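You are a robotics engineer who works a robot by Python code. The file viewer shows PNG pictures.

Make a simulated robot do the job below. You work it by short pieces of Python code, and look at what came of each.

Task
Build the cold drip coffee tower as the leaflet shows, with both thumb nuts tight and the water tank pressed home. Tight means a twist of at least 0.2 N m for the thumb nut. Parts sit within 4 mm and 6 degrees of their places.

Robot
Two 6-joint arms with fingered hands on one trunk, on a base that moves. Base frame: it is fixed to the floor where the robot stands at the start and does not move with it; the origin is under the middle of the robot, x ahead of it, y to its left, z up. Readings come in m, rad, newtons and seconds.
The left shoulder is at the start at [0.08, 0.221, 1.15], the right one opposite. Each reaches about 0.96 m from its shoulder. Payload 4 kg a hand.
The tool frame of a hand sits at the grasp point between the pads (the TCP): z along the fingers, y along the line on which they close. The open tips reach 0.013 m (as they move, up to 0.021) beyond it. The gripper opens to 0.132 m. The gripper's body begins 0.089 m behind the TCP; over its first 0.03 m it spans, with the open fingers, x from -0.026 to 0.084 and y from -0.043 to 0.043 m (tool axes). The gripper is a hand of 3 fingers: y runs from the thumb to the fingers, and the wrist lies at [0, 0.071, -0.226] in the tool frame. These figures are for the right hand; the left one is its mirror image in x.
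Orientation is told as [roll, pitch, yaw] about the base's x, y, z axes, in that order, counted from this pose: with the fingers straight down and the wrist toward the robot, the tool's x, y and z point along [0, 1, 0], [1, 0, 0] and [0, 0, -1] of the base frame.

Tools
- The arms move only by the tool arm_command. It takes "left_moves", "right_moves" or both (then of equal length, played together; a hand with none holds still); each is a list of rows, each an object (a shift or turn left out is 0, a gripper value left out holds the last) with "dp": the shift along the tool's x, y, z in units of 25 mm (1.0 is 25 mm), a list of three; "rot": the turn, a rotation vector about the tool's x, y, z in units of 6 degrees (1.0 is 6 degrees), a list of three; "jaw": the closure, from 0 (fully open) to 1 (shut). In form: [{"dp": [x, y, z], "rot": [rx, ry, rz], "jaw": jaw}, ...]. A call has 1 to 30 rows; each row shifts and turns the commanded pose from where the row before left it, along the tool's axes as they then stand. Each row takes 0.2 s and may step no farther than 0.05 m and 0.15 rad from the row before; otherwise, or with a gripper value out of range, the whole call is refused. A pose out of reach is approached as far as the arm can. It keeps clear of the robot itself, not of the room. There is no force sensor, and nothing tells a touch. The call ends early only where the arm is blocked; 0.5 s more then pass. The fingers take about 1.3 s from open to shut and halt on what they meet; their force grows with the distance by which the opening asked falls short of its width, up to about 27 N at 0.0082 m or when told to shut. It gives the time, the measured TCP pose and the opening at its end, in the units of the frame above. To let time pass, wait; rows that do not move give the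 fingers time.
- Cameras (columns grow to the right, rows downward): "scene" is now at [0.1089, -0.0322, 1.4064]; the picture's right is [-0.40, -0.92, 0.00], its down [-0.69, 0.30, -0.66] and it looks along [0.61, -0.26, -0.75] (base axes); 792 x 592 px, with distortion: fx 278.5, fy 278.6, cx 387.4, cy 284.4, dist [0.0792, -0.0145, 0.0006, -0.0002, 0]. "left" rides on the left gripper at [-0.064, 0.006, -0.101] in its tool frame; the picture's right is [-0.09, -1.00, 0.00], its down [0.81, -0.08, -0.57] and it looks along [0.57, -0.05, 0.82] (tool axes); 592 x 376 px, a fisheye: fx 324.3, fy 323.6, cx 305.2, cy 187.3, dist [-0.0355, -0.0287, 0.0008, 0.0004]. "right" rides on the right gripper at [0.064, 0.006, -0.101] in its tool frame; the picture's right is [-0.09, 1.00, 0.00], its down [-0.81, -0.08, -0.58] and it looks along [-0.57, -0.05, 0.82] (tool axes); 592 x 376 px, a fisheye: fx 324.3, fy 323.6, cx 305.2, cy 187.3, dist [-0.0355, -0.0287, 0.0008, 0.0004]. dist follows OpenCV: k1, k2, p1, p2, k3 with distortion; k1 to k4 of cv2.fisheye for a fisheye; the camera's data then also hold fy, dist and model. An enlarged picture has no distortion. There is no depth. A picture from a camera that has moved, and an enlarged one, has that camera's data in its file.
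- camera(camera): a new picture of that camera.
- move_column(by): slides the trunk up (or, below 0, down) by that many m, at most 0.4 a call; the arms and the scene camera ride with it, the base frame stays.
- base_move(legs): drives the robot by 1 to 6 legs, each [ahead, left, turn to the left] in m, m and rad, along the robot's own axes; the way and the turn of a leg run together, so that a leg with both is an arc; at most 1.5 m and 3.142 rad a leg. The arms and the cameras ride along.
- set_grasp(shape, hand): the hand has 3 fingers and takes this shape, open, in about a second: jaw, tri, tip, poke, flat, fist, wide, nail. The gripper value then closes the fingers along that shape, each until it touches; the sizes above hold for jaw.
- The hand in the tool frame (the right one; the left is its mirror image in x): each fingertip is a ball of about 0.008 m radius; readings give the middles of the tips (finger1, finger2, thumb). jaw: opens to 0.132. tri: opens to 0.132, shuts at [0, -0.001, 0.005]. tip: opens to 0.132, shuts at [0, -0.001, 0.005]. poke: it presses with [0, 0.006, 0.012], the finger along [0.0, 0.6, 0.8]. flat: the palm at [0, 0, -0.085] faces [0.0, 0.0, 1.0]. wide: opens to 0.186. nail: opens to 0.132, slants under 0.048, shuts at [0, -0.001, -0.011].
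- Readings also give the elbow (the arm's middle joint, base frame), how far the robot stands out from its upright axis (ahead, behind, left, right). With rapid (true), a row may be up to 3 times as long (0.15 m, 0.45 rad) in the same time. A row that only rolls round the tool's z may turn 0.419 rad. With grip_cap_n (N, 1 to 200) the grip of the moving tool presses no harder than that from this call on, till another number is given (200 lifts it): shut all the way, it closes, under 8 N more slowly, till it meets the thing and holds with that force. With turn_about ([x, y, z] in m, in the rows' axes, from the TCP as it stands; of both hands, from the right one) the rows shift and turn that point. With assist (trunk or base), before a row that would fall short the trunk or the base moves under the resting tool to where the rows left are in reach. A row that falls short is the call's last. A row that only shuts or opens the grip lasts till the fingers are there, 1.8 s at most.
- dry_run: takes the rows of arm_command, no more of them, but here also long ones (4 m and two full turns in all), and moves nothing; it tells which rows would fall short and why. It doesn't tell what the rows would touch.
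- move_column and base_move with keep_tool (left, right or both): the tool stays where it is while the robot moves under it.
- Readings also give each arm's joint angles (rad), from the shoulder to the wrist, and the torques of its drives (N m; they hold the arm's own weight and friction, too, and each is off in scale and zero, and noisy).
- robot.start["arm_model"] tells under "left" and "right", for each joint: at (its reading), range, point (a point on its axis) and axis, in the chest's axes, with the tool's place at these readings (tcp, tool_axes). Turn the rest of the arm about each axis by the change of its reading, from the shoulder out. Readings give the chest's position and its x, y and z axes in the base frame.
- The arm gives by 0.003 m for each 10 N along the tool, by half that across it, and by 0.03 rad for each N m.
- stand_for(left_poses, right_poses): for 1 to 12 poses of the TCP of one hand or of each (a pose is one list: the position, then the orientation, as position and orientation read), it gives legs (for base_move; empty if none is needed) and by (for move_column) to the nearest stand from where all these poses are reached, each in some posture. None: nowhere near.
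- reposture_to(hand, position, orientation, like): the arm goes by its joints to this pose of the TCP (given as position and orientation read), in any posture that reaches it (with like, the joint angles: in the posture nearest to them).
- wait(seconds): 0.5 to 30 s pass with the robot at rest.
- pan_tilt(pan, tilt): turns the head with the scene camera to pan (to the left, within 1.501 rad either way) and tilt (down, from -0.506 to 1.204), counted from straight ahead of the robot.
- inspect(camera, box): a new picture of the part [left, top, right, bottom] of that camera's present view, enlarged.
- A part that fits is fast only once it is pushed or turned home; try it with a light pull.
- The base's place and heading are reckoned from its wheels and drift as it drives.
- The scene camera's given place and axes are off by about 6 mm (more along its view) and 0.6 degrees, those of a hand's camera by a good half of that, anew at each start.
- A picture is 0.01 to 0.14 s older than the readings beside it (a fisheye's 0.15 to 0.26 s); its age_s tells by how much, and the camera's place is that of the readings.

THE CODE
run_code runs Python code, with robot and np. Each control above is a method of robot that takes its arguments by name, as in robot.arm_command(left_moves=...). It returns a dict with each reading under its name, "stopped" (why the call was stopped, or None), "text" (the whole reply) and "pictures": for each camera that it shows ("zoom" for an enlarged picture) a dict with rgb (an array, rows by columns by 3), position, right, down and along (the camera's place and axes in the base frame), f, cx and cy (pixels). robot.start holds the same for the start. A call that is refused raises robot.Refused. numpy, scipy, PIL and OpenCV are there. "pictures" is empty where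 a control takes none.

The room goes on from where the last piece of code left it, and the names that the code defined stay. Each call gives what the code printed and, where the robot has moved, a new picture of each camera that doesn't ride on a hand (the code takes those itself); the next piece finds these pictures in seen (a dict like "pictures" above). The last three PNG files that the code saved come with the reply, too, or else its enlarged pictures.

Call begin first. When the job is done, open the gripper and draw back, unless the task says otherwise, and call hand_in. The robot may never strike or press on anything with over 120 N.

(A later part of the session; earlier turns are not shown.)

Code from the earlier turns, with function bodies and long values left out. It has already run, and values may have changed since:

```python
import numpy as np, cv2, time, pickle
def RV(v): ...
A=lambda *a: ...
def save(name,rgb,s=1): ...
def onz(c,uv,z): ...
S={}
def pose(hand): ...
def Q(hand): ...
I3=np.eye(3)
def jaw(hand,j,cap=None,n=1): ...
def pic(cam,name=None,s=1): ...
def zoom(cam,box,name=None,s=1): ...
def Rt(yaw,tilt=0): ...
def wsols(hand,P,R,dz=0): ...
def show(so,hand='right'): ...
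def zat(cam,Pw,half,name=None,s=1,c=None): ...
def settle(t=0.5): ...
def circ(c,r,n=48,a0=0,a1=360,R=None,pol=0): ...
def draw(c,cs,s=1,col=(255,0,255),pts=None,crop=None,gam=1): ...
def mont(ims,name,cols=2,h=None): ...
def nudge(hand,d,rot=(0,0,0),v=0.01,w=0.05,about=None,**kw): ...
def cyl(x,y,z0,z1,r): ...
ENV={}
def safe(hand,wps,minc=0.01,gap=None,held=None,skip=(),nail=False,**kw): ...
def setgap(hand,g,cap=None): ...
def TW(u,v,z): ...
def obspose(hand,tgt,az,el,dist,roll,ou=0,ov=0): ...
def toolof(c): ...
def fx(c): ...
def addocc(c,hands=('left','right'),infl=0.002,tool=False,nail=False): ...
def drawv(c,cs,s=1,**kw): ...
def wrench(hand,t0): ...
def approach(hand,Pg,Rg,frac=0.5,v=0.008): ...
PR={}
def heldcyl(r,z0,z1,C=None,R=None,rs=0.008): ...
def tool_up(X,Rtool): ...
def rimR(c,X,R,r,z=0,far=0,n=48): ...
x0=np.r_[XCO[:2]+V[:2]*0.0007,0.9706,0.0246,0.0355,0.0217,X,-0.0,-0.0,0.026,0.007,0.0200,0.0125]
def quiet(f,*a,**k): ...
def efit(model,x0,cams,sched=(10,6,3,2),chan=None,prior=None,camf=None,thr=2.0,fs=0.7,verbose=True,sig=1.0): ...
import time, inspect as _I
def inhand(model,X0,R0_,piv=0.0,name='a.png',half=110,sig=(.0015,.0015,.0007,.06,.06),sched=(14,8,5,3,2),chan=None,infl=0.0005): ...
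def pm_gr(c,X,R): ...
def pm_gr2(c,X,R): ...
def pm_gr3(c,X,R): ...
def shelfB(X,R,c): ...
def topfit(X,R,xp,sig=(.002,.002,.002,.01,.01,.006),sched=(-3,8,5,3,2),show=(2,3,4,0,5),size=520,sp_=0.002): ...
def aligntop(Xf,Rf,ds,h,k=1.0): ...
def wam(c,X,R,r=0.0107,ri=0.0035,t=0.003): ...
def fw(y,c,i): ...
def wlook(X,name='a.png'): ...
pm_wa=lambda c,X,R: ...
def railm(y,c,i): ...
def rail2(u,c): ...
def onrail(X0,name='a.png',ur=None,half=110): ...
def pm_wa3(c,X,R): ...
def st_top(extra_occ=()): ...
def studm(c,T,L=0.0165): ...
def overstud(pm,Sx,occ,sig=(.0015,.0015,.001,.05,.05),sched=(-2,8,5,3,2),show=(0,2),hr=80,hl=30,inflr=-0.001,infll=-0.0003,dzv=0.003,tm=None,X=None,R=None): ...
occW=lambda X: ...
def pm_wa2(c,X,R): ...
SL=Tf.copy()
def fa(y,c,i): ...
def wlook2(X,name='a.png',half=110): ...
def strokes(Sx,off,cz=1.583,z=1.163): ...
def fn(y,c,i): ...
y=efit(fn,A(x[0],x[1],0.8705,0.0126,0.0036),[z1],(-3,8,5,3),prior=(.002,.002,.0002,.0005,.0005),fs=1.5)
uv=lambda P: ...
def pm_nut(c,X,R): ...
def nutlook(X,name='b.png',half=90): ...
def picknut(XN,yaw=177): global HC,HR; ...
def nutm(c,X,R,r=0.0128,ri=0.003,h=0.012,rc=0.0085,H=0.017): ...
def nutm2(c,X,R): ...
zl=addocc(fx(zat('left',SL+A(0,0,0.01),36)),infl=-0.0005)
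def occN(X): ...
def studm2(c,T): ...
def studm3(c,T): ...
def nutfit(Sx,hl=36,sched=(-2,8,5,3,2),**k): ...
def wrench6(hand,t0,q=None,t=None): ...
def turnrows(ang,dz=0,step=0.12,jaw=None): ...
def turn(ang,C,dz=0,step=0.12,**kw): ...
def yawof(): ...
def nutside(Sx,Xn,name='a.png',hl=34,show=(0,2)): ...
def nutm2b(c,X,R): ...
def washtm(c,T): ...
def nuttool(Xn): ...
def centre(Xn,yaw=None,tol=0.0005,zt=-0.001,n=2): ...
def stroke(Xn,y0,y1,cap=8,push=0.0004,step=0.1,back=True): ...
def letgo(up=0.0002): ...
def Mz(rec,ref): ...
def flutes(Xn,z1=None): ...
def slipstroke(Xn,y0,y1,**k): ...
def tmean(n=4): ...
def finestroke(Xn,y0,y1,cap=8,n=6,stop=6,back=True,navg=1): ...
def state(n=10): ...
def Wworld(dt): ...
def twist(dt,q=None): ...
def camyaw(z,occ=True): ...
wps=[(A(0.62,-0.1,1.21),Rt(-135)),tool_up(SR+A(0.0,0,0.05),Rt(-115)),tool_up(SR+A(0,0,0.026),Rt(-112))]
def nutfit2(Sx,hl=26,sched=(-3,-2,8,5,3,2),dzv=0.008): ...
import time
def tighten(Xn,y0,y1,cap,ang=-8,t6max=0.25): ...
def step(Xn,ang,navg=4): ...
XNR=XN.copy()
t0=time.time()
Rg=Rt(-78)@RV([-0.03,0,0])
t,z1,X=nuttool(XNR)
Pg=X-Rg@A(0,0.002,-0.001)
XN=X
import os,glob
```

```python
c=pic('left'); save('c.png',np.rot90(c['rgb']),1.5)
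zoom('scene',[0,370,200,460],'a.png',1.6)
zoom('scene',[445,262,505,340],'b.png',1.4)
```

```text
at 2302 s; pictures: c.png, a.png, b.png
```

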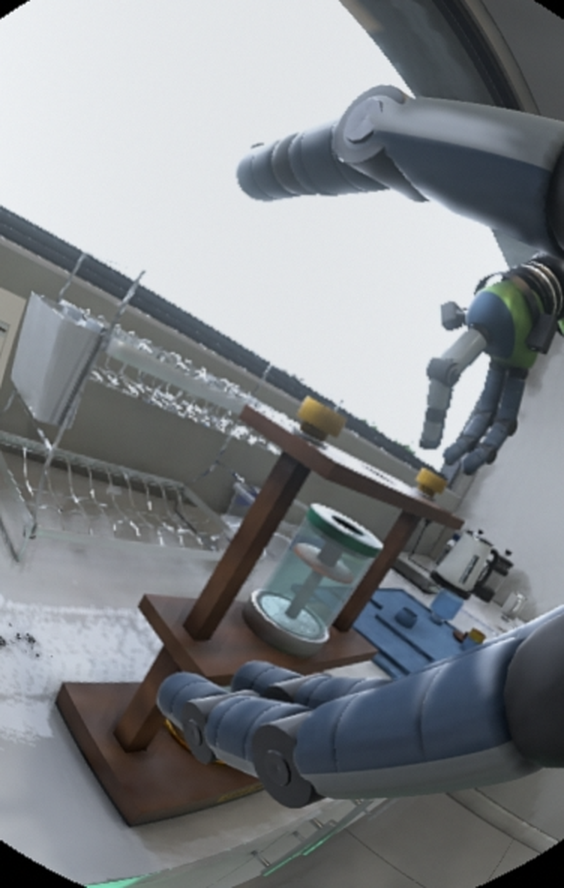

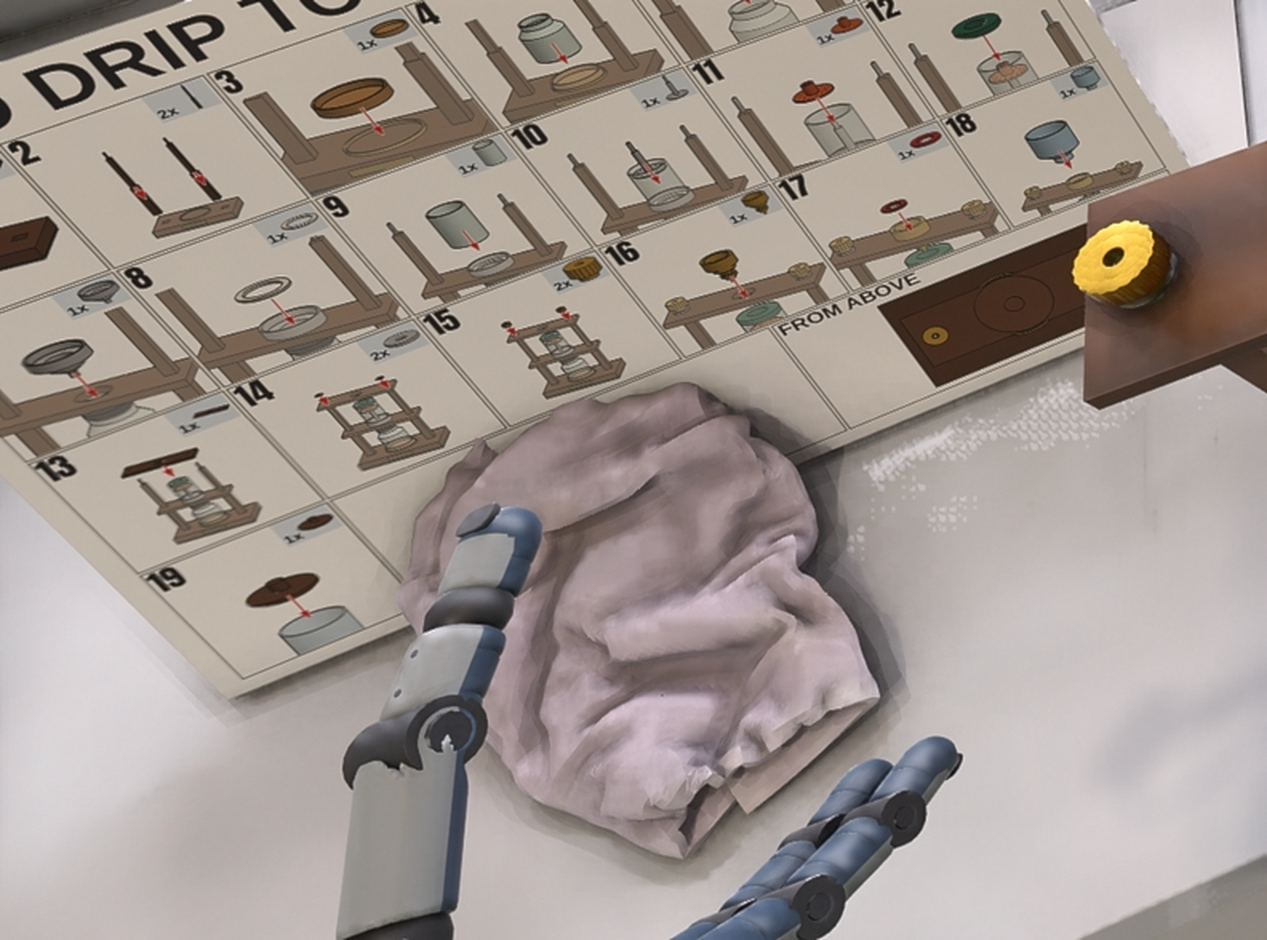

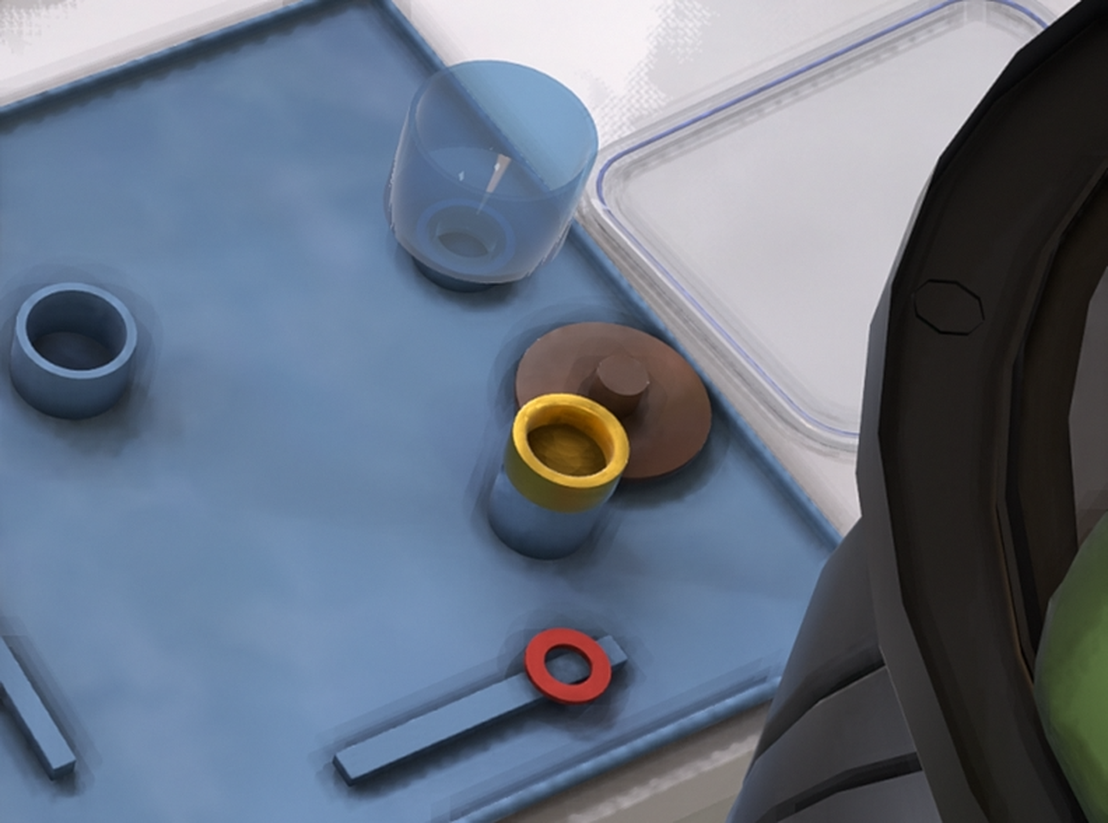

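```python
zoom('scene',[92,372,150,400],'a.png',1.6)
zoom('scene',[135,356,185,384],'b.png',1.6)
zoom('scene',[15,412,70,450],'c.png',1.2)
```

```text
at 2302 s; pictures: a.png, b.png, c.png
```

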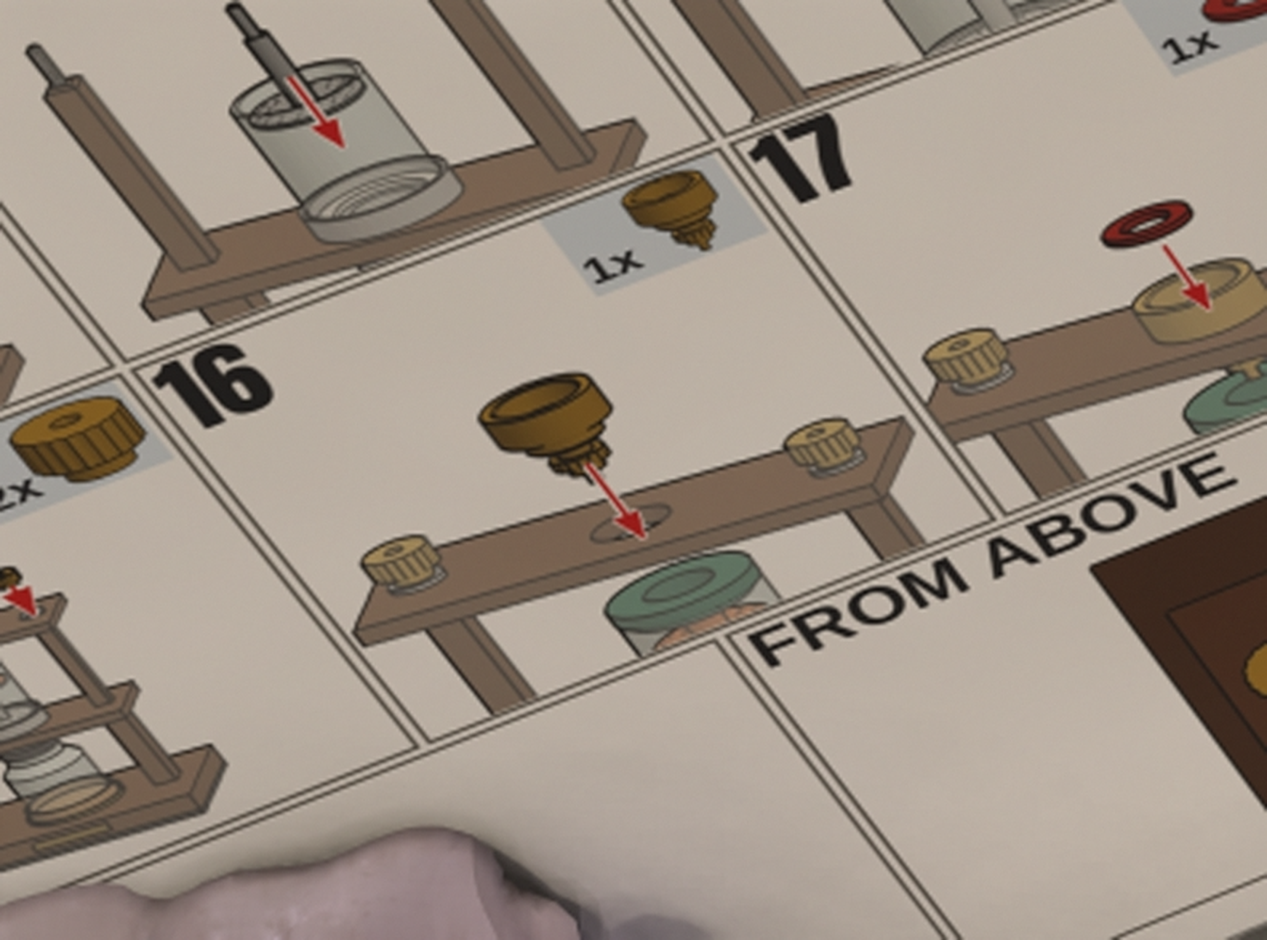

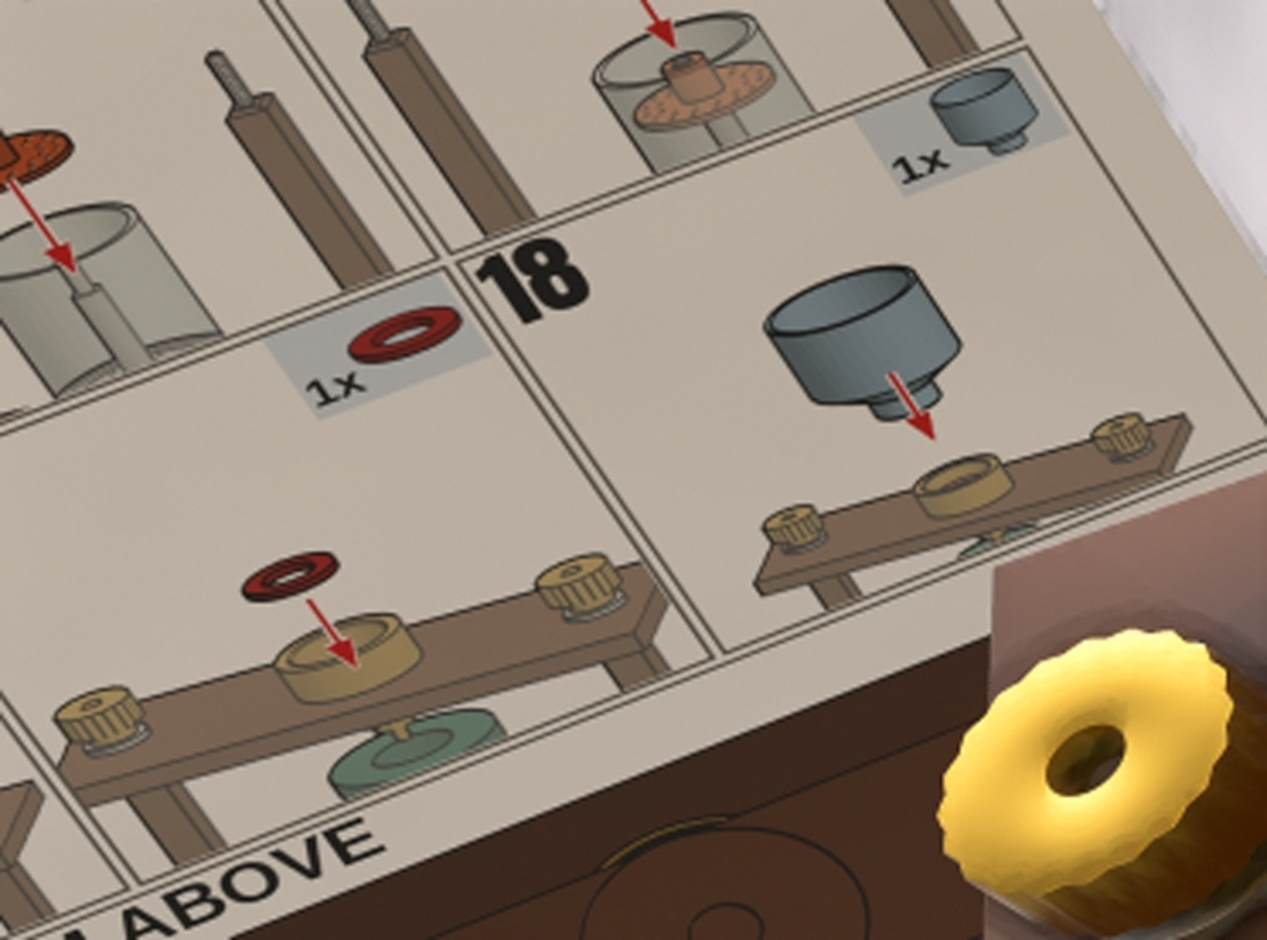

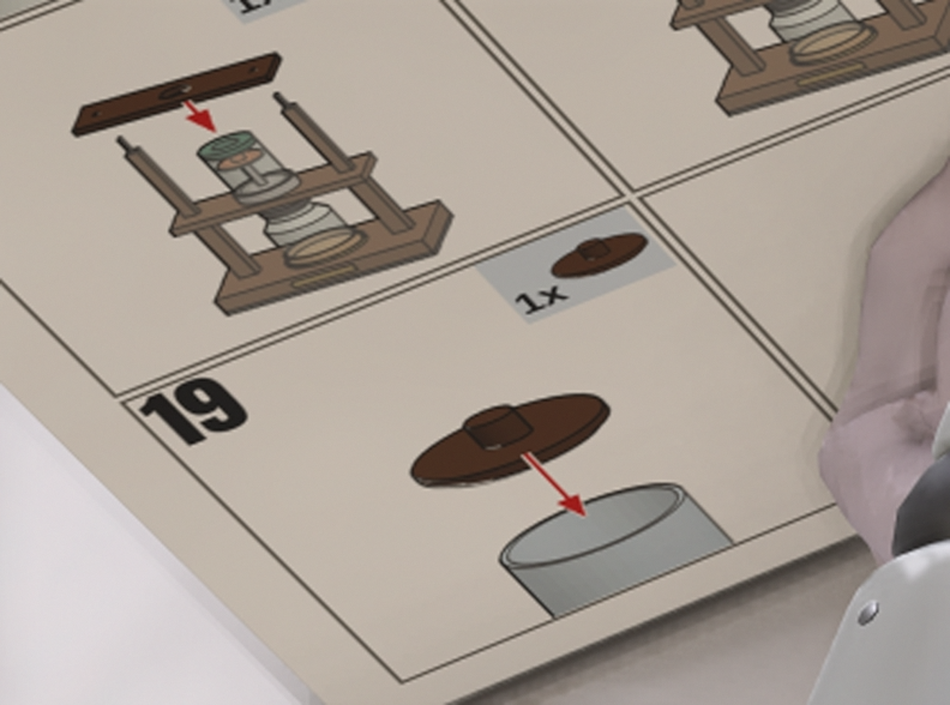

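```python
print(S['chest_position'] if 'chest_position' in S else [k for k in S])
def tab(P,yaws,dz=0,tilt=(0,0,0),hand='right'):
    for y in yaws:
        so=wsols(hand,P,Rt(y)@RV(tilt),dz); print('  ',y,so if len(so)==0 else [(np.round(s[0],2).tolist() if hasattr(s[0],'__len__') else s, ) for s in so][:2])
so=wsols('right',TW(0,0,1.21),Rt(-100)); print(so)
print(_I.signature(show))
```

```text
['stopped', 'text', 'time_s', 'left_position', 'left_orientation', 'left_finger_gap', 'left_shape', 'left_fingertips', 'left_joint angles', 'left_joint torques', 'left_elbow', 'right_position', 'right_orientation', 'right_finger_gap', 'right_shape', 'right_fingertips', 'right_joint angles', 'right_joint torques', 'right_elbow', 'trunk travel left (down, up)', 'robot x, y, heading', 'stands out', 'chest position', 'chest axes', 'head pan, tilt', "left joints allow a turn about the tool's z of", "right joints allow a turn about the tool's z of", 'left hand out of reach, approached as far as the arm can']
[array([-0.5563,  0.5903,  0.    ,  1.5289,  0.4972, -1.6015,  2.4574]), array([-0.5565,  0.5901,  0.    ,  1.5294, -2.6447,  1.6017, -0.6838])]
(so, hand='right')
at 2302 s; pictures: none, as the robot has not moved
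```

```python
print(S['chest position'],S['trunk travel left (down, up)'])
RG=np.array([j['range'] for j in robot.start['arm_model']['right']['joints']]) if 'joints' in robot.start['arm_model']['right'] else None
print(RG.T if RG is not None else robot.start['arm_model']['right'].keys())
def marg(q): return np.minimum(q-RG[:,0],RG[:,1]-q).min()
def tab(P,yaws,dz=0,tilt=(0,0,0)):
    out=[]
    for y in yaws:
        so=[q for q in wsols('right',P,Rt(y)@RV(tilt),dz) if marg(q)>0]
        out.append('%d:'%y+(','.join('%s%.2f'%('-' if q[6]>0 and q[5]<0 else '+' if q[6]<0 and q[5]<0 else 'f',marg(q)) for q in so) or 'x'))
    print('   '.join(out))
for z in (1.16,1.21,1.24,1.27,1.29):
    print('z',z); tab(TW(0,0,z),[-40,-60,-80,-100,-120,-135,-150,180,160,140,120,100])
for dz in (0,-0.04,-0.08,-0.12):
    print('valve dz',dz); tab(A(*PR['valve'][:2],0.908),[-80,-100,-120,-140,-160,180,160,140,120,100,80],dz)
```

```text
[0.00531, 0.0005, 1.5798] [-0.832, 0.008]
dict_keys(['at', 'range', 'point', 'axis', 'slides', 'tcp', 'tool_axes'])
z 1.16
Traceback (most recent call last):
  File "code277", line 12, in <module>
    print('z',z); tab(TW(0,0,z),[-40,-60,-80,-100,-120,-135,-150,180,160,140,120,100])
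                  ~~~^^^^^^^^^^^^^^^^^^^^^^^^^^^^^^^^^^^^^^^^^^^^^^^^^^^^^^^^^^^^^^^^^
  File "code277", line 8, in tab
    so=[q for q in wsols('right',P,Rt(y)@RV(tilt),dz) if marg(q)>0]
                                                         ~~~~^^^
  File "code277", line 4, in marg
    def marg(q): return np.minimum(q-RG[:,0],RG[:,1]-q).min()
                                     ~~^^^^^
TypeError: 'NoneType' object is not subscriptable
at 2302 s; pictures: none, as the robot has not moved
```

```python
RG=np.array(robot.start['arm_model']['right']['range'],float); print(RG.T)
def marg(q):
    m=np.minimum(q-RG[:,0],RG[:,1]-q); return np.delete(m,2).min()
for z in (1.16,1.21,1.24,1.27,1.29):
    print('z',z); tab(TW(0,0,z),[-40,-60,-80,-100,-120,-135,-150,180,160,140,120,100])
for dz in (0,-0.04,-0.08,-0.12):
    print('valve dz',dz); tab(A(*PR['valve'][:2],0.908),[-80,-100,-120,-140,-160,180,160,140,120,100,80],dz)
```

```text
[[-1.8675 -1.1519  0.      0.0349 -2.8623 -2.0071 -3.002 ]
 [ 1.8675  2.1642  0.      2.5656  2.8623  2.0071  3.002 ]]
z 1.16
-40:-0.01,f0.01   -60:-0.19,f0.19   -80:-0.36,f0.36   -100:-0.51,f0.22   -120:-0.27,f0.01   -135:-0.00   -150:x   180:+0.51,f0.17   160:+0.40,f0.33   140:+0.23,f0.23   120:+0.06,f0.06   100:x
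z 1.21
-40:x   -60:-0.10,f0.10   -80:-0.26,f0.26   -100:-0.41,f0.22   -120:-0.23,f0.00   -135:x   -150:x   180:+0.44,f0.16   160:+0.31,f0.31   140:+0.15,f0.15   120:x   100:x
z 1.24
-40:x   -60:-0.05,f0.05   -80:-0.21,f0.21   -100:-0.35,f0.22   -120:-0.21,f0.00   -135:x   -150:x   180:+0.38,f0.16   160:+0.25,f0.25   140:+0.10,f0.10   120:x   100:x
z 1.27
-40:x   -60:-0.01,f0.01   -80:-0.16,f0.16   -100:-0.29,f0.22   -120:-0.20,f0.00   -135:x   -150:x   180:+0.32,f0.17   160:+0.20,f0.20   140:+0.05,f0.05   120:x   100:x
z 1.29
-40:x   -60:x   -80:-0.13,f0.13   -100:-0.25,f0.23   -120:-0.18,f0.01   -135:x   -150:x   180:+0.28,f0.17   160:+0.17,f0.17   140:+0.02,f0.02   120:x   100:x
valve dz 0
-80:x   -100:x   -120:x   -140:x   -160:x   180:f0.46,-0.46   160:-0.67,f0.33   140:-0.32,f0.02   120:+0.07   100:+0.68,f0.24   80:+0.56,f0.45
valve dz -0.04
-80:x   -100:x   -120:x   -140:x   -160:-0.55,f0.46   180:-0.77,f0.40   160:-0.75,f0.25   140:-0.25   120:+0.04   100:+0.57,f0.16   80:+0.83,f0.36
valve dz -0.08
-80:x   -100:x   -120:x   -140:-0.50,f0.41   -160:-0.64,f0.42   180:-0.82,f0.36   160:-0.67,f0.20   140:-0.21   120:+0.02   100:+0.50,f0.12   80:+0.88,f0.31
valve dz -0.12
-80:x   -100:x   -120:-0.25,f0.25   -140:-0.37,f0.37   -160:-0.53,f0.41   180:-0.71,f0.34   160:-0.60,f0.17   140:-0.18   120:+0.01   100:+0.45,f0.09   80:+0.78,f0.29
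at 2302 s; pictures: none, as the robot has not moved
```

```python
PR['valve'][3]=0.0212
Rg=Rt(-180)@RV([-0.03,0,0]); Pg=A(*PR['valve'][:3])-Rg@A(0,0.002,0.0)
p,R=pose('right'); via=[(p+A(0.02,-0.05,0.02),R),(A(0.58,-0.2,1.19),Rt(-125)),(A(0.52,-0.5,1.08),Rt(-165))]
setgap('right',0.062)
safe('right',via+[(Pg+A(0,0,0.1),Rg),(Pg+A(0,0,0.05),Rg)],minc=0.008); settle(); print(Q('right').round(2))
z=addocc(fx(zat('right',PR['valve'][:3]-A(0,0,0.01),110)),('right',)); save('a.png',draw(z,[circ(PR['valve'][:3],0.0212),circ(PR['valve'][:3],0.0165)],1.3))
```

```text
path err 0.0000 margin 0.23 jump 0.08 minq1 0.24 q [ 1.03  0.56  0.    0.83  0.64 -1.1   1.9 ] | nutR 25.5(thd0), PR3 33.7(thd0), valve 39.4(thd0), topS 41.5(thd0)
[ 1.03  0.54  0.    0.87  0.63 -1.11  1.91]
at 2312 s; pictures: scene, a.png
```

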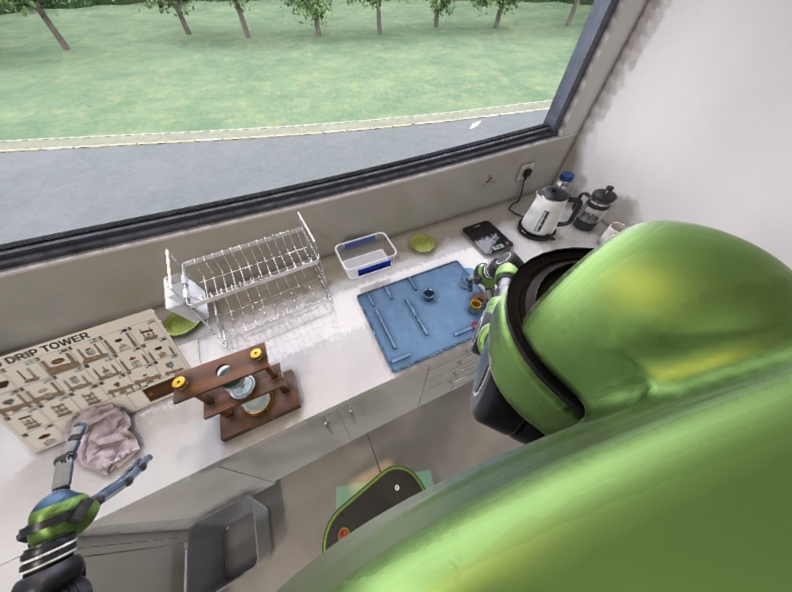

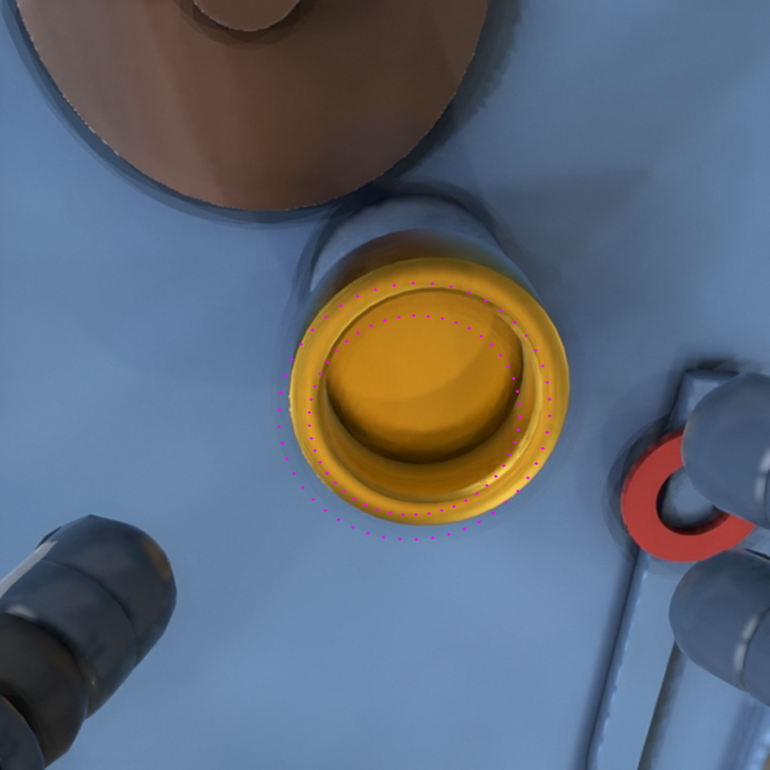

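```python
VZ=[z]
X0=A(*PR['valve'][:3])
p,R=pose('right')
for d in (A(0,0.05,-0.005),A(0.0,-0.06,0.0)):
    safe('right',[(p+d,R)],minc=0.008,v=0.02); settle()
    VZ.append(addocc(fx(zat('right',X0-A(0,0,0.01),110)),('right',)))
safe('right',[(p,R)],minc=0.008,v=0.02); settle()
def vm(y,c,i):
    X=A(y[0],y[1],y[2]); return rimR(c,X,I3,y[3],0,1)
x0=np.r_[onz(VZ[0],np.array([[430/1.3,391/1.3]]),0.9077)[0],0.0218]; print(x0)
y=efit(vm,x0,VZ,(20,12,8,5,3,2),prior=(.004,.004,.004,.001)); print(y)
mont([drawv(c,[circ(y[:3],y[3])]) for c in VZ],'a.png',3)
```

```text
path err 0.0000 margin 0.85 jump 0.08 minq1 0.40 q [ 0.98  0.4   0.    1.08  0.59 -1.14  2.  ] | valve 37.8(f1d0), tank 66.3(thd), oring 76.0(f1d0), tray 83.9(thd0)
path err 0.0108 margin 0.00 jump 0.43 minq1 0.45 q [ 1.08  1.01  0.    0.03  0.81 -0.82  1.55] | tank 29.7(thd0), valve 36.1(f1d0), tlidK 61.2(thd0), tlid 76.0(thd0)
Traceback (most recent call last):
  File "code280", line 5, in <module>
    safe('right',[(p+d,R)],minc=0.008,v=0.02); settle()
    ~~~~^^^^^^^^^^^^^^^^^^^^^^^^^^^^^^^^^^^^^
RuntimeError: path not ok err 0.0108 margin 0.000 jump 0.43 q [ 1.0831  1.0066  0.      0.0349  0.8099 -0.8156  1.5461]
at 2314 s; pictures: scene, 4656_zoom.png
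```

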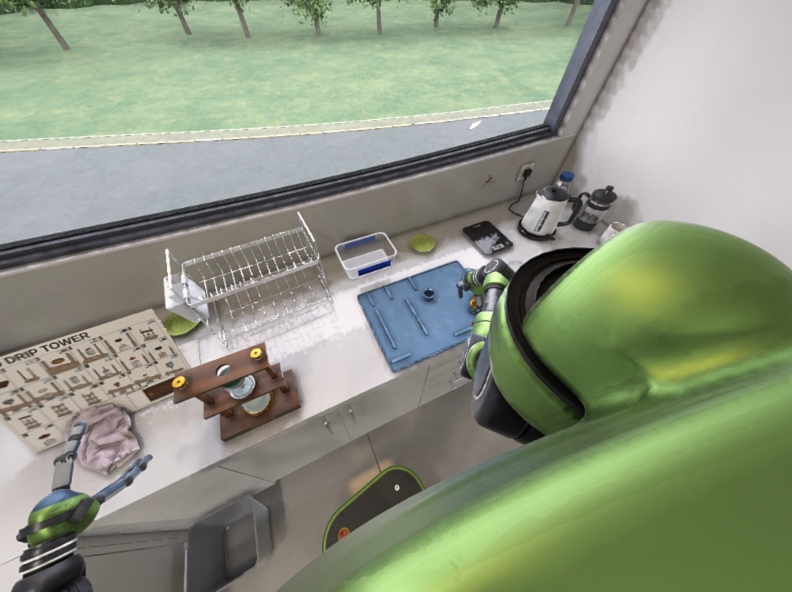

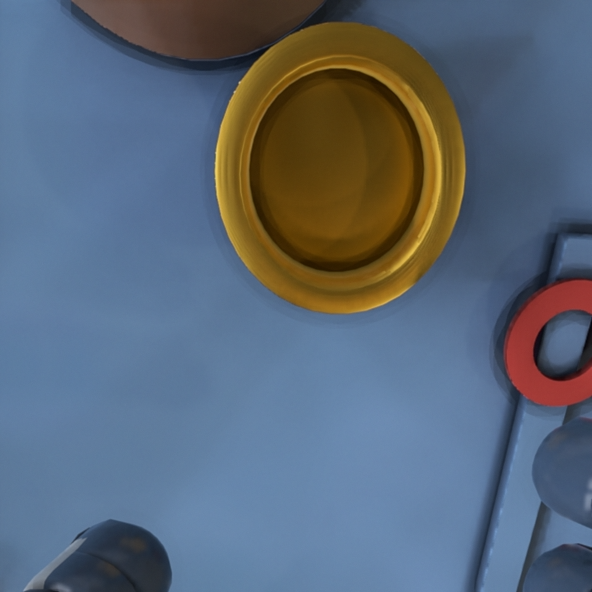

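```python
safe('right',[(p+A(-0.04,-0.035,0.0),R)],minc=0.008,v=0.02); settle()
VZ.append(addocc(fx(zat('right',X0-A(0,0,0.01),110)),('right',)))
safe('right',[(p,R)],minc=0.008,v=0.02); settle()
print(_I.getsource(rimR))
def vm(y,c,i):
    X=A(y[0],y[1],y[2]); return [circ(X,y[3],72)] if i==1 else rimR(c,X,I3,y[3],0,1)
x0=np.r_[onz(VZ[0],np.array([[430/1.3,391/1.3]]),0.9077)[0],0.0218]; print(x0)
try:
    y=efit(vm,x0,VZ,(20,12,8,5,3,2),prior=(.004,.004,.004,.001)); print(y)
except Exception as e: print(e); y=x0
mont([drawv(c,[circ(y[:3],y[3])]) for c in VZ],'a.png',3)
```

```text
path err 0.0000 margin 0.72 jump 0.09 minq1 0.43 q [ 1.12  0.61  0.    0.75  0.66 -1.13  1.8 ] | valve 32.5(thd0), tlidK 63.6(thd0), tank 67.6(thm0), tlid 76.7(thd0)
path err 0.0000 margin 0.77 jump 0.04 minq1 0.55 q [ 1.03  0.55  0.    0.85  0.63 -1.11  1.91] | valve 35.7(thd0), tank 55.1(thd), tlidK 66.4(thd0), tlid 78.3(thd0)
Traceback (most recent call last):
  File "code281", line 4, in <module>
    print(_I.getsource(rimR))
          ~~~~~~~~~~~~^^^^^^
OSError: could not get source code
at 2319 s; pictures: scene, 4663_zoom.png
```

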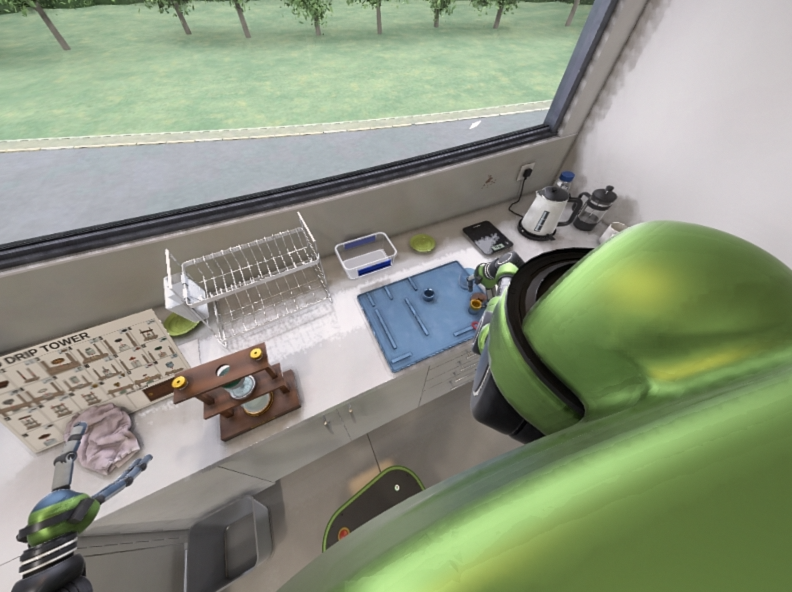

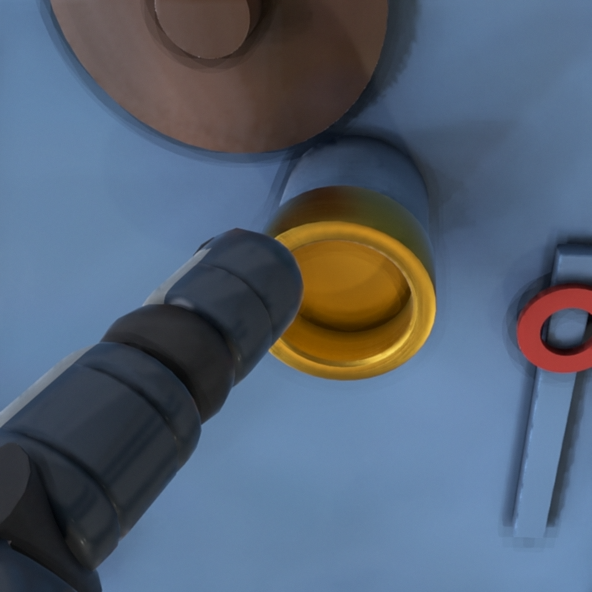

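```python
import re
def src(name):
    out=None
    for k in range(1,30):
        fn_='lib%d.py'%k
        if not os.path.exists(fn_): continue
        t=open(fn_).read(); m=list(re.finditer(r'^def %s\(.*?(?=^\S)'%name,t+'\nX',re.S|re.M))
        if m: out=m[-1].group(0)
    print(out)
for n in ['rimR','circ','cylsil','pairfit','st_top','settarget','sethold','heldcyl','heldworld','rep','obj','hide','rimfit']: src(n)
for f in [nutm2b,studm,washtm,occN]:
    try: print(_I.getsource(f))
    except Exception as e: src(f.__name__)
```

```text
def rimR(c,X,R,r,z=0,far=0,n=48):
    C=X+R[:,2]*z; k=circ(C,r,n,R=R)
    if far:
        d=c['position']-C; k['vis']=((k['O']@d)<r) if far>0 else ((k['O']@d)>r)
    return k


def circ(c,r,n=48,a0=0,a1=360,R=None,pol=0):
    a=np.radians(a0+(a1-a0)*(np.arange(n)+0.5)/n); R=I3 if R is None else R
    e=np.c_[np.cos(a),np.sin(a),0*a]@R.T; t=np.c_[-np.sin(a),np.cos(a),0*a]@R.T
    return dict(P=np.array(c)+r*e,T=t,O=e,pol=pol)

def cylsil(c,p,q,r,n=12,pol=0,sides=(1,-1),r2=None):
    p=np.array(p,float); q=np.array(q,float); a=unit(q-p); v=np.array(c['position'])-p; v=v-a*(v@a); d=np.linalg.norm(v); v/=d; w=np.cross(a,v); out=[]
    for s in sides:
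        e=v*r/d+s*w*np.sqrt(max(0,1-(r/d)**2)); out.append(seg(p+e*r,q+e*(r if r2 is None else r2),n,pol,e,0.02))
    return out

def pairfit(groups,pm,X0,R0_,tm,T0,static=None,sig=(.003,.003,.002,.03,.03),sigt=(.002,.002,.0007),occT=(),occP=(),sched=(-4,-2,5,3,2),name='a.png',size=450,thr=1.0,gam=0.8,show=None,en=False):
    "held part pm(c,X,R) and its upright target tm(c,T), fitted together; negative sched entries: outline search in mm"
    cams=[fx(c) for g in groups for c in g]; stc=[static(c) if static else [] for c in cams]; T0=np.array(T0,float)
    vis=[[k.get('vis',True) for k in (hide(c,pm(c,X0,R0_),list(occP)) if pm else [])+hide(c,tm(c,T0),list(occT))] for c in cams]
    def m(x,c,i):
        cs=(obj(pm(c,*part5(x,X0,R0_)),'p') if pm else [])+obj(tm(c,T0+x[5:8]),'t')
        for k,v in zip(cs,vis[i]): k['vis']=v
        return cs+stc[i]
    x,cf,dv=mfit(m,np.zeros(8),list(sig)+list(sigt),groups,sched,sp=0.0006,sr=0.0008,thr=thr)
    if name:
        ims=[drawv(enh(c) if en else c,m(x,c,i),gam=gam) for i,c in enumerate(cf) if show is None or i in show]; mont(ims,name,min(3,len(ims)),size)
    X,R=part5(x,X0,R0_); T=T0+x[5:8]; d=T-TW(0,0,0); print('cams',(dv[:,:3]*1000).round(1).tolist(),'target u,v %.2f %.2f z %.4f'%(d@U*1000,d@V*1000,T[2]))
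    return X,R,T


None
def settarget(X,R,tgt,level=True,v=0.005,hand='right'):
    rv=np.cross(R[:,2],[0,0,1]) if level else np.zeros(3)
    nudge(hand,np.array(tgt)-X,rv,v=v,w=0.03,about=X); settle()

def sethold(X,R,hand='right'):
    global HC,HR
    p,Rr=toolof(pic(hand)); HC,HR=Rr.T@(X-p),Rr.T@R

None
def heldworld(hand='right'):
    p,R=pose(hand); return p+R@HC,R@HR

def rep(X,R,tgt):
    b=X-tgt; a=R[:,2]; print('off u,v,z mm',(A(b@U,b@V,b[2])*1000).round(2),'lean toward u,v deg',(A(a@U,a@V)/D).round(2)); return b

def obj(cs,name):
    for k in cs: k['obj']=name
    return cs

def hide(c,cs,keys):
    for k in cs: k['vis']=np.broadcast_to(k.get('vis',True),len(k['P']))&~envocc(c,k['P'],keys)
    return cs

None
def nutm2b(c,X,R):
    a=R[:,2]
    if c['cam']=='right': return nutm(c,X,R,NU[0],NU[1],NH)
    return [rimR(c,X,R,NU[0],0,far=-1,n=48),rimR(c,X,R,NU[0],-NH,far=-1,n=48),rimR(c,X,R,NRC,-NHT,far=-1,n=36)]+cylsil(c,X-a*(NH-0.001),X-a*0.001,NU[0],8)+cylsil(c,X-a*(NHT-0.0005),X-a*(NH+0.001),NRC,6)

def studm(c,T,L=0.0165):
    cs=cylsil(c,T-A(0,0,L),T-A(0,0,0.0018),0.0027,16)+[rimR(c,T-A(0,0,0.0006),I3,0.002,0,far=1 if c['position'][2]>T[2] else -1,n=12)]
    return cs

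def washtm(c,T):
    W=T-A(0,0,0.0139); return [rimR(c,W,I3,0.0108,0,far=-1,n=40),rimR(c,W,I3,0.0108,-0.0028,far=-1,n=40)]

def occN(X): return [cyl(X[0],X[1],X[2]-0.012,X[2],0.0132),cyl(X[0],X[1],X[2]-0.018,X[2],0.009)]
at 2319 s; pictures: none, as the robot has not moved
```

```python
def vm(y,c,i):
    X=A(y[0],y[1],y[2]); return [circ(X,y[3],72)] if i==1 else [rimR(c,X,I3,y[3],0,1,72)]
x0=np.r_[onz(VZ[0],np.array([[430/1.3,391/1.3]]),0.9077)[0],0.0218]; print(x0)
y=efit(vm,x0,VZ,(20,12,8,5,3,2),prior=(.004,.004,.004,.001)); print(y)
XV=y[:3].copy(); RVo=y[3]
mont([drawv(c,[circ(y[:3],y[3]),circ(y[:3],0.0178),circ(y[:3]-A(0,0,0.0015),0.0163),circ(y[:3]-A(0,0,0.012),0.0163),rimR(c,y[:3],I3,y[3],-0.015,-1)]) for c in VZ],'a.png',3)
```

```text
[ 0.4334 -0.7055  0.9077  0.0218]
fit: inliers ['11/25 1.07', '72/72 0.13', '28/28 0.10']
[ 0.4336 -0.7022  0.9054  0.0219]
at 2319 s; pictures: a.png
```

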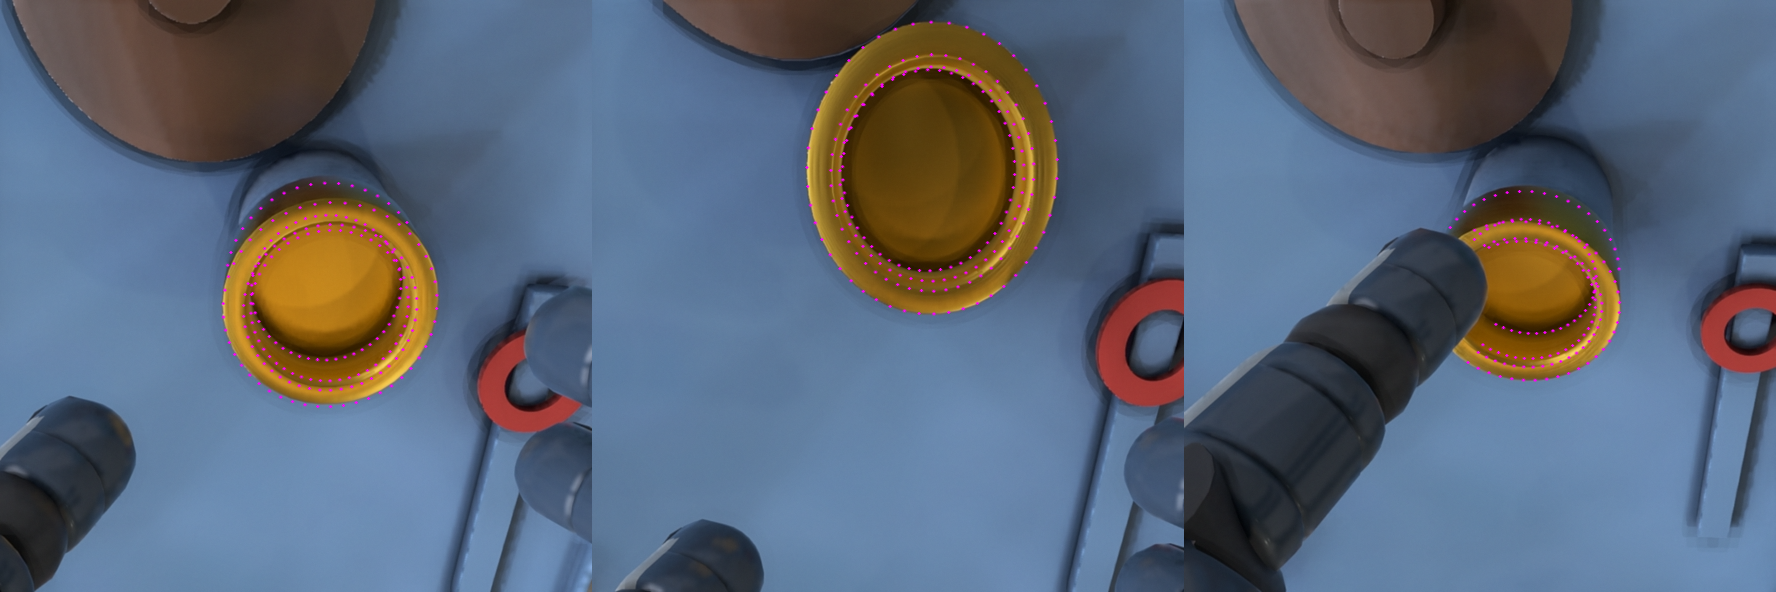

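```python
PR['valve']=np.r_[XV,0.0219]; ENV['valve']=cyl(XV[0],XV[1],0.853,XV[2],0.0222)
def valm(c,X,R,low=True):
    cs=[rimR(c,X,R,0.0219,0,1,72),rimR(c,X,R,0.0178,0,0,48)]
    return cs
def valxy(X,half=110):
    z1=addocc(fx(zat('right',X,half)),('right',),infl=0.001)
    y=quiet(efit,lambda y,c,i:[rimR(c,A(y[0],y[1],X[2]),I3,0.0219,0,1,72)],X[:2],[z1],(12,8,5,3,2),prior=(.002,.002)); Xn=A(y[0],y[1],X[2])
    p,R=toolof(z1); print('in tool',(R.T@(Xn-p)*1000).round(1)); return Xn,z1
X,z1=valxy(XV)
Pg=X-Rg@A(0,0.0015,-0.0003)
c=approach('right',Pg+A(0,0,0.018),Rg,frac=0.7); X,z1=valxy(X); Pg=X-Rg@A(0,0.0015,-0.0003)
c=approach('right',Pg,Rg); X,z1=valxy(X,130)
save('a.png',draw(z1,valm(z1,X,I3),1.3)); print(Q('right').round(2),np.array(S['right_fingertips'])*1000)
```

```text
in tool [ 0.   2.8 51.8]
left to go [ 1.7  0.6 -0.2] [ 0.06 -0.23  0.18]
in tool [-1.5 -0.8 17.8]
left to go [-1.5  0.2  0.5] [ 0.06 -0.23  0.18]
in tool [ 0.1  1.3 -0.8]
[ 1.04  0.66  0.    0.5   0.73 -0.92  1.72] [[ 12.2  38.3   5.1]
 [-12.3  38.5   4.8]
 [  0.1 -40.1   5.5]]
at 2324 s; pictures: scene, a.png
```

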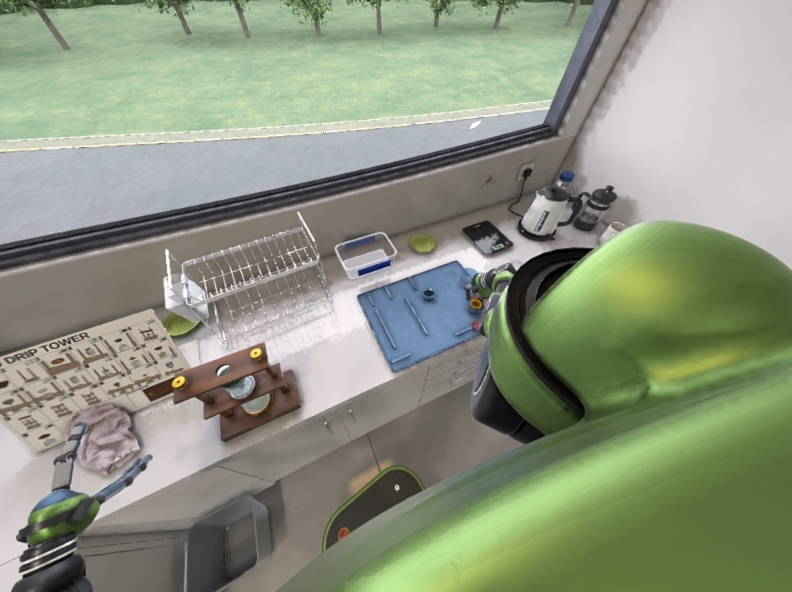

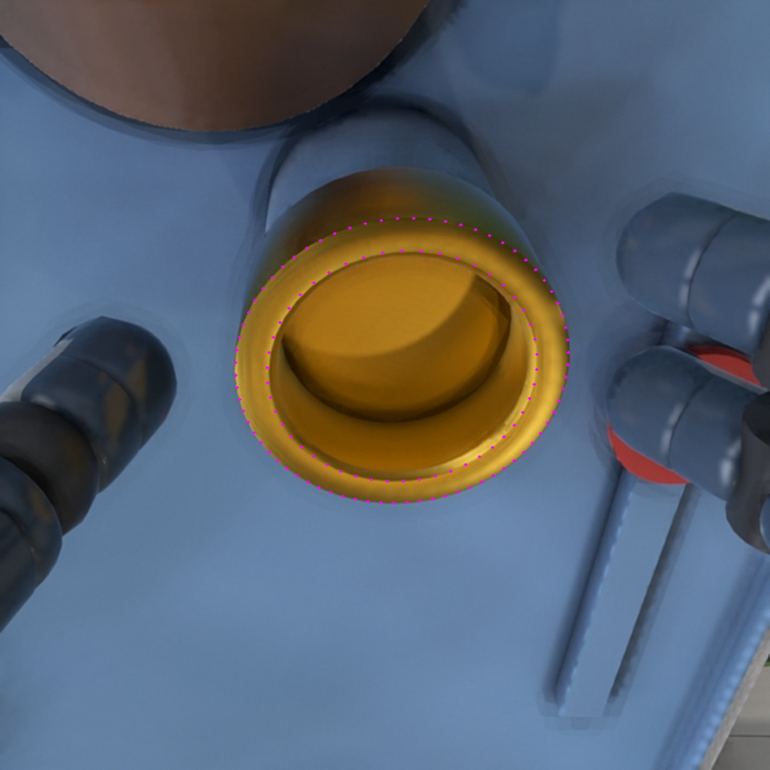

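```python
t0=np.array(S['right_joint torques'])
setgap('right',0.05); jaw('right',1.0,12); settle(); print(S['right_finger_gap'],np.array(S['right_fingertips'])*1000, wrench('right',t0))
def valh(c,X,R):
    return [rimR(c,X,R,0.0219,0,1,72),rimR(c,X,R,0.0178,0,0,48),rimR(c,X,R,0.0219,-0.0165,-1,48),rimR(c,X,R,0.0165,-0.0128,1,48)]
p,R=pose('right'); HC,HR=inhand(valh,R.T@(X-p),R.T,sched=(8,5,3,2),half=130,name='b.png')
nudge('right',[0,0,0.006],v=0.002); settle(); print(wrench('right',t0))
nudge('right',[0,0,0.05],v=0.006); settle(); print(S['right_finger_gap'],pose('right')[0])
HC,HR=inhand(valh,HC,HR,sched=(8,5,3,2),half=130)
```

```text
0.0348 [[ 11.9  28.3   5.6]
 [-11.9  25.7   4.7]
 [  0.1 -25.3   4.2]] [ 0.4827 -0.1955 -0.6502]
fit: inliers ['97/114 0.23']
in tool [-0.0518  2.7626 -1.0182] pivot [-0.0518  2.7626 -1.0182] lean deg [-0.46 -3.27]
[ 0.666  -0.6265 -1.4117]
0.0348 [ 0.4335 -0.7004  0.9608]
fit: inliers ['102/117 0.22']
in tool [-0.0182  2.6451 -0.8856] pivot [-0.0182  2.6451 -0.8856] lean deg [-0.77 -3.32]
at 2331 s; pictures: scene, b.png, a.png
```

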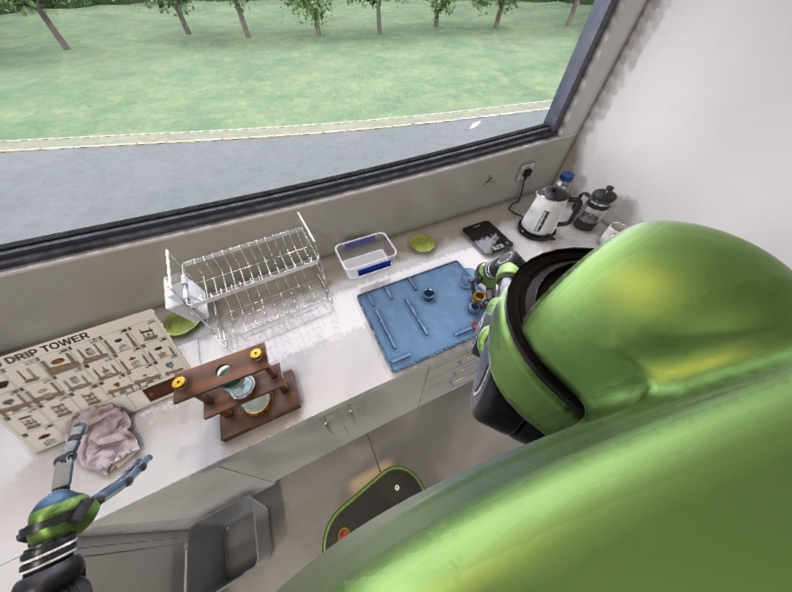

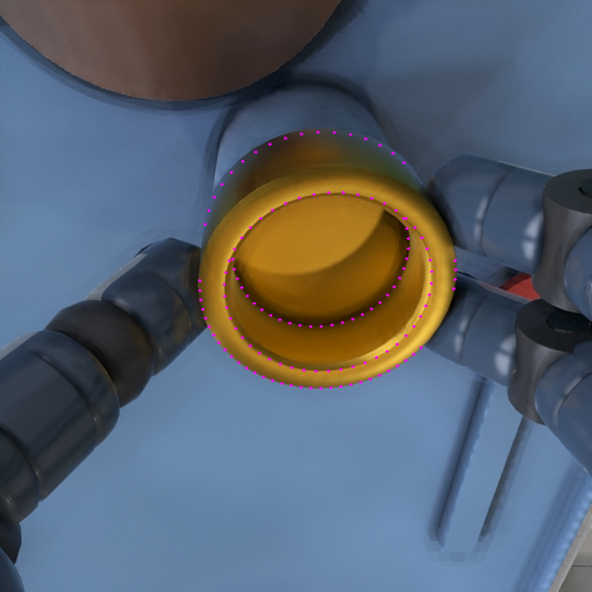

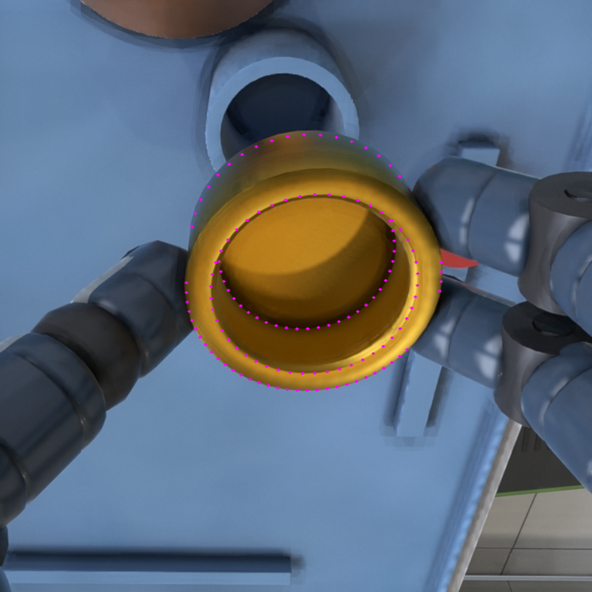

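```python
ENV['vstand']=cyl(XV[0],XV[1],0.853,0.8895,0.022); del ENV['valve']
po=obspose('left',TW(0,0,1.15),128,12,0.34,-90,0,15); safe('left',[po],minc=0.02); settle()
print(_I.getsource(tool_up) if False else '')
held=heldcyl(0.022,-0.017,0)+heldcyl(0.014,-0.054,-0.017)
def toolfor(X,yaw):
    "tool pose that holds the part upright at X"
    a=Rt(yaw)@HR[:,2]; R=RV(np.cross(a,[0,0,1]))@Rt(yaw); return np.array(X)-R@HC,R
p,R=pose('right')
wps=[(p+A(0,0,0.05),R),toolfor(A(0.54,-0.5,1.09),-165),toolfor(A(0.59,-0.2,1.21),-125),toolfor(A(0.585,0.0,1.235),-105),toolfor(TW(0,0,1.235),-100),toolfor(TW(0,0,1.21),-100)]
safe('right',wps,minc=0.008,held=held,v=0.025,w=0.08); settle(); print(Q('right').round(2),S['right_finger_gap'])
HC,HR=inhand(valh,HC,HR,sched=(8,5,3,2),half=130,name='b.png')
zl=fx(zat('left',TW(0,0,1.17),75)); save('a.png',np.rot90(zl['rgb']),1.4)
```

```text
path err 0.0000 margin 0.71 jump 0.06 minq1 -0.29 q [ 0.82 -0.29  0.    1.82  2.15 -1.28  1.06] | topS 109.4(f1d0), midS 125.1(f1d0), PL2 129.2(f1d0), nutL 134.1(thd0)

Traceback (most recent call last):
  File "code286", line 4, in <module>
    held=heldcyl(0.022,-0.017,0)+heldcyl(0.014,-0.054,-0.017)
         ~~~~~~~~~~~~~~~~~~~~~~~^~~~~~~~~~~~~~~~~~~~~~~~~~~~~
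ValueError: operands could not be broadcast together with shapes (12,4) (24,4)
at 2335 s; pictures: scene
```

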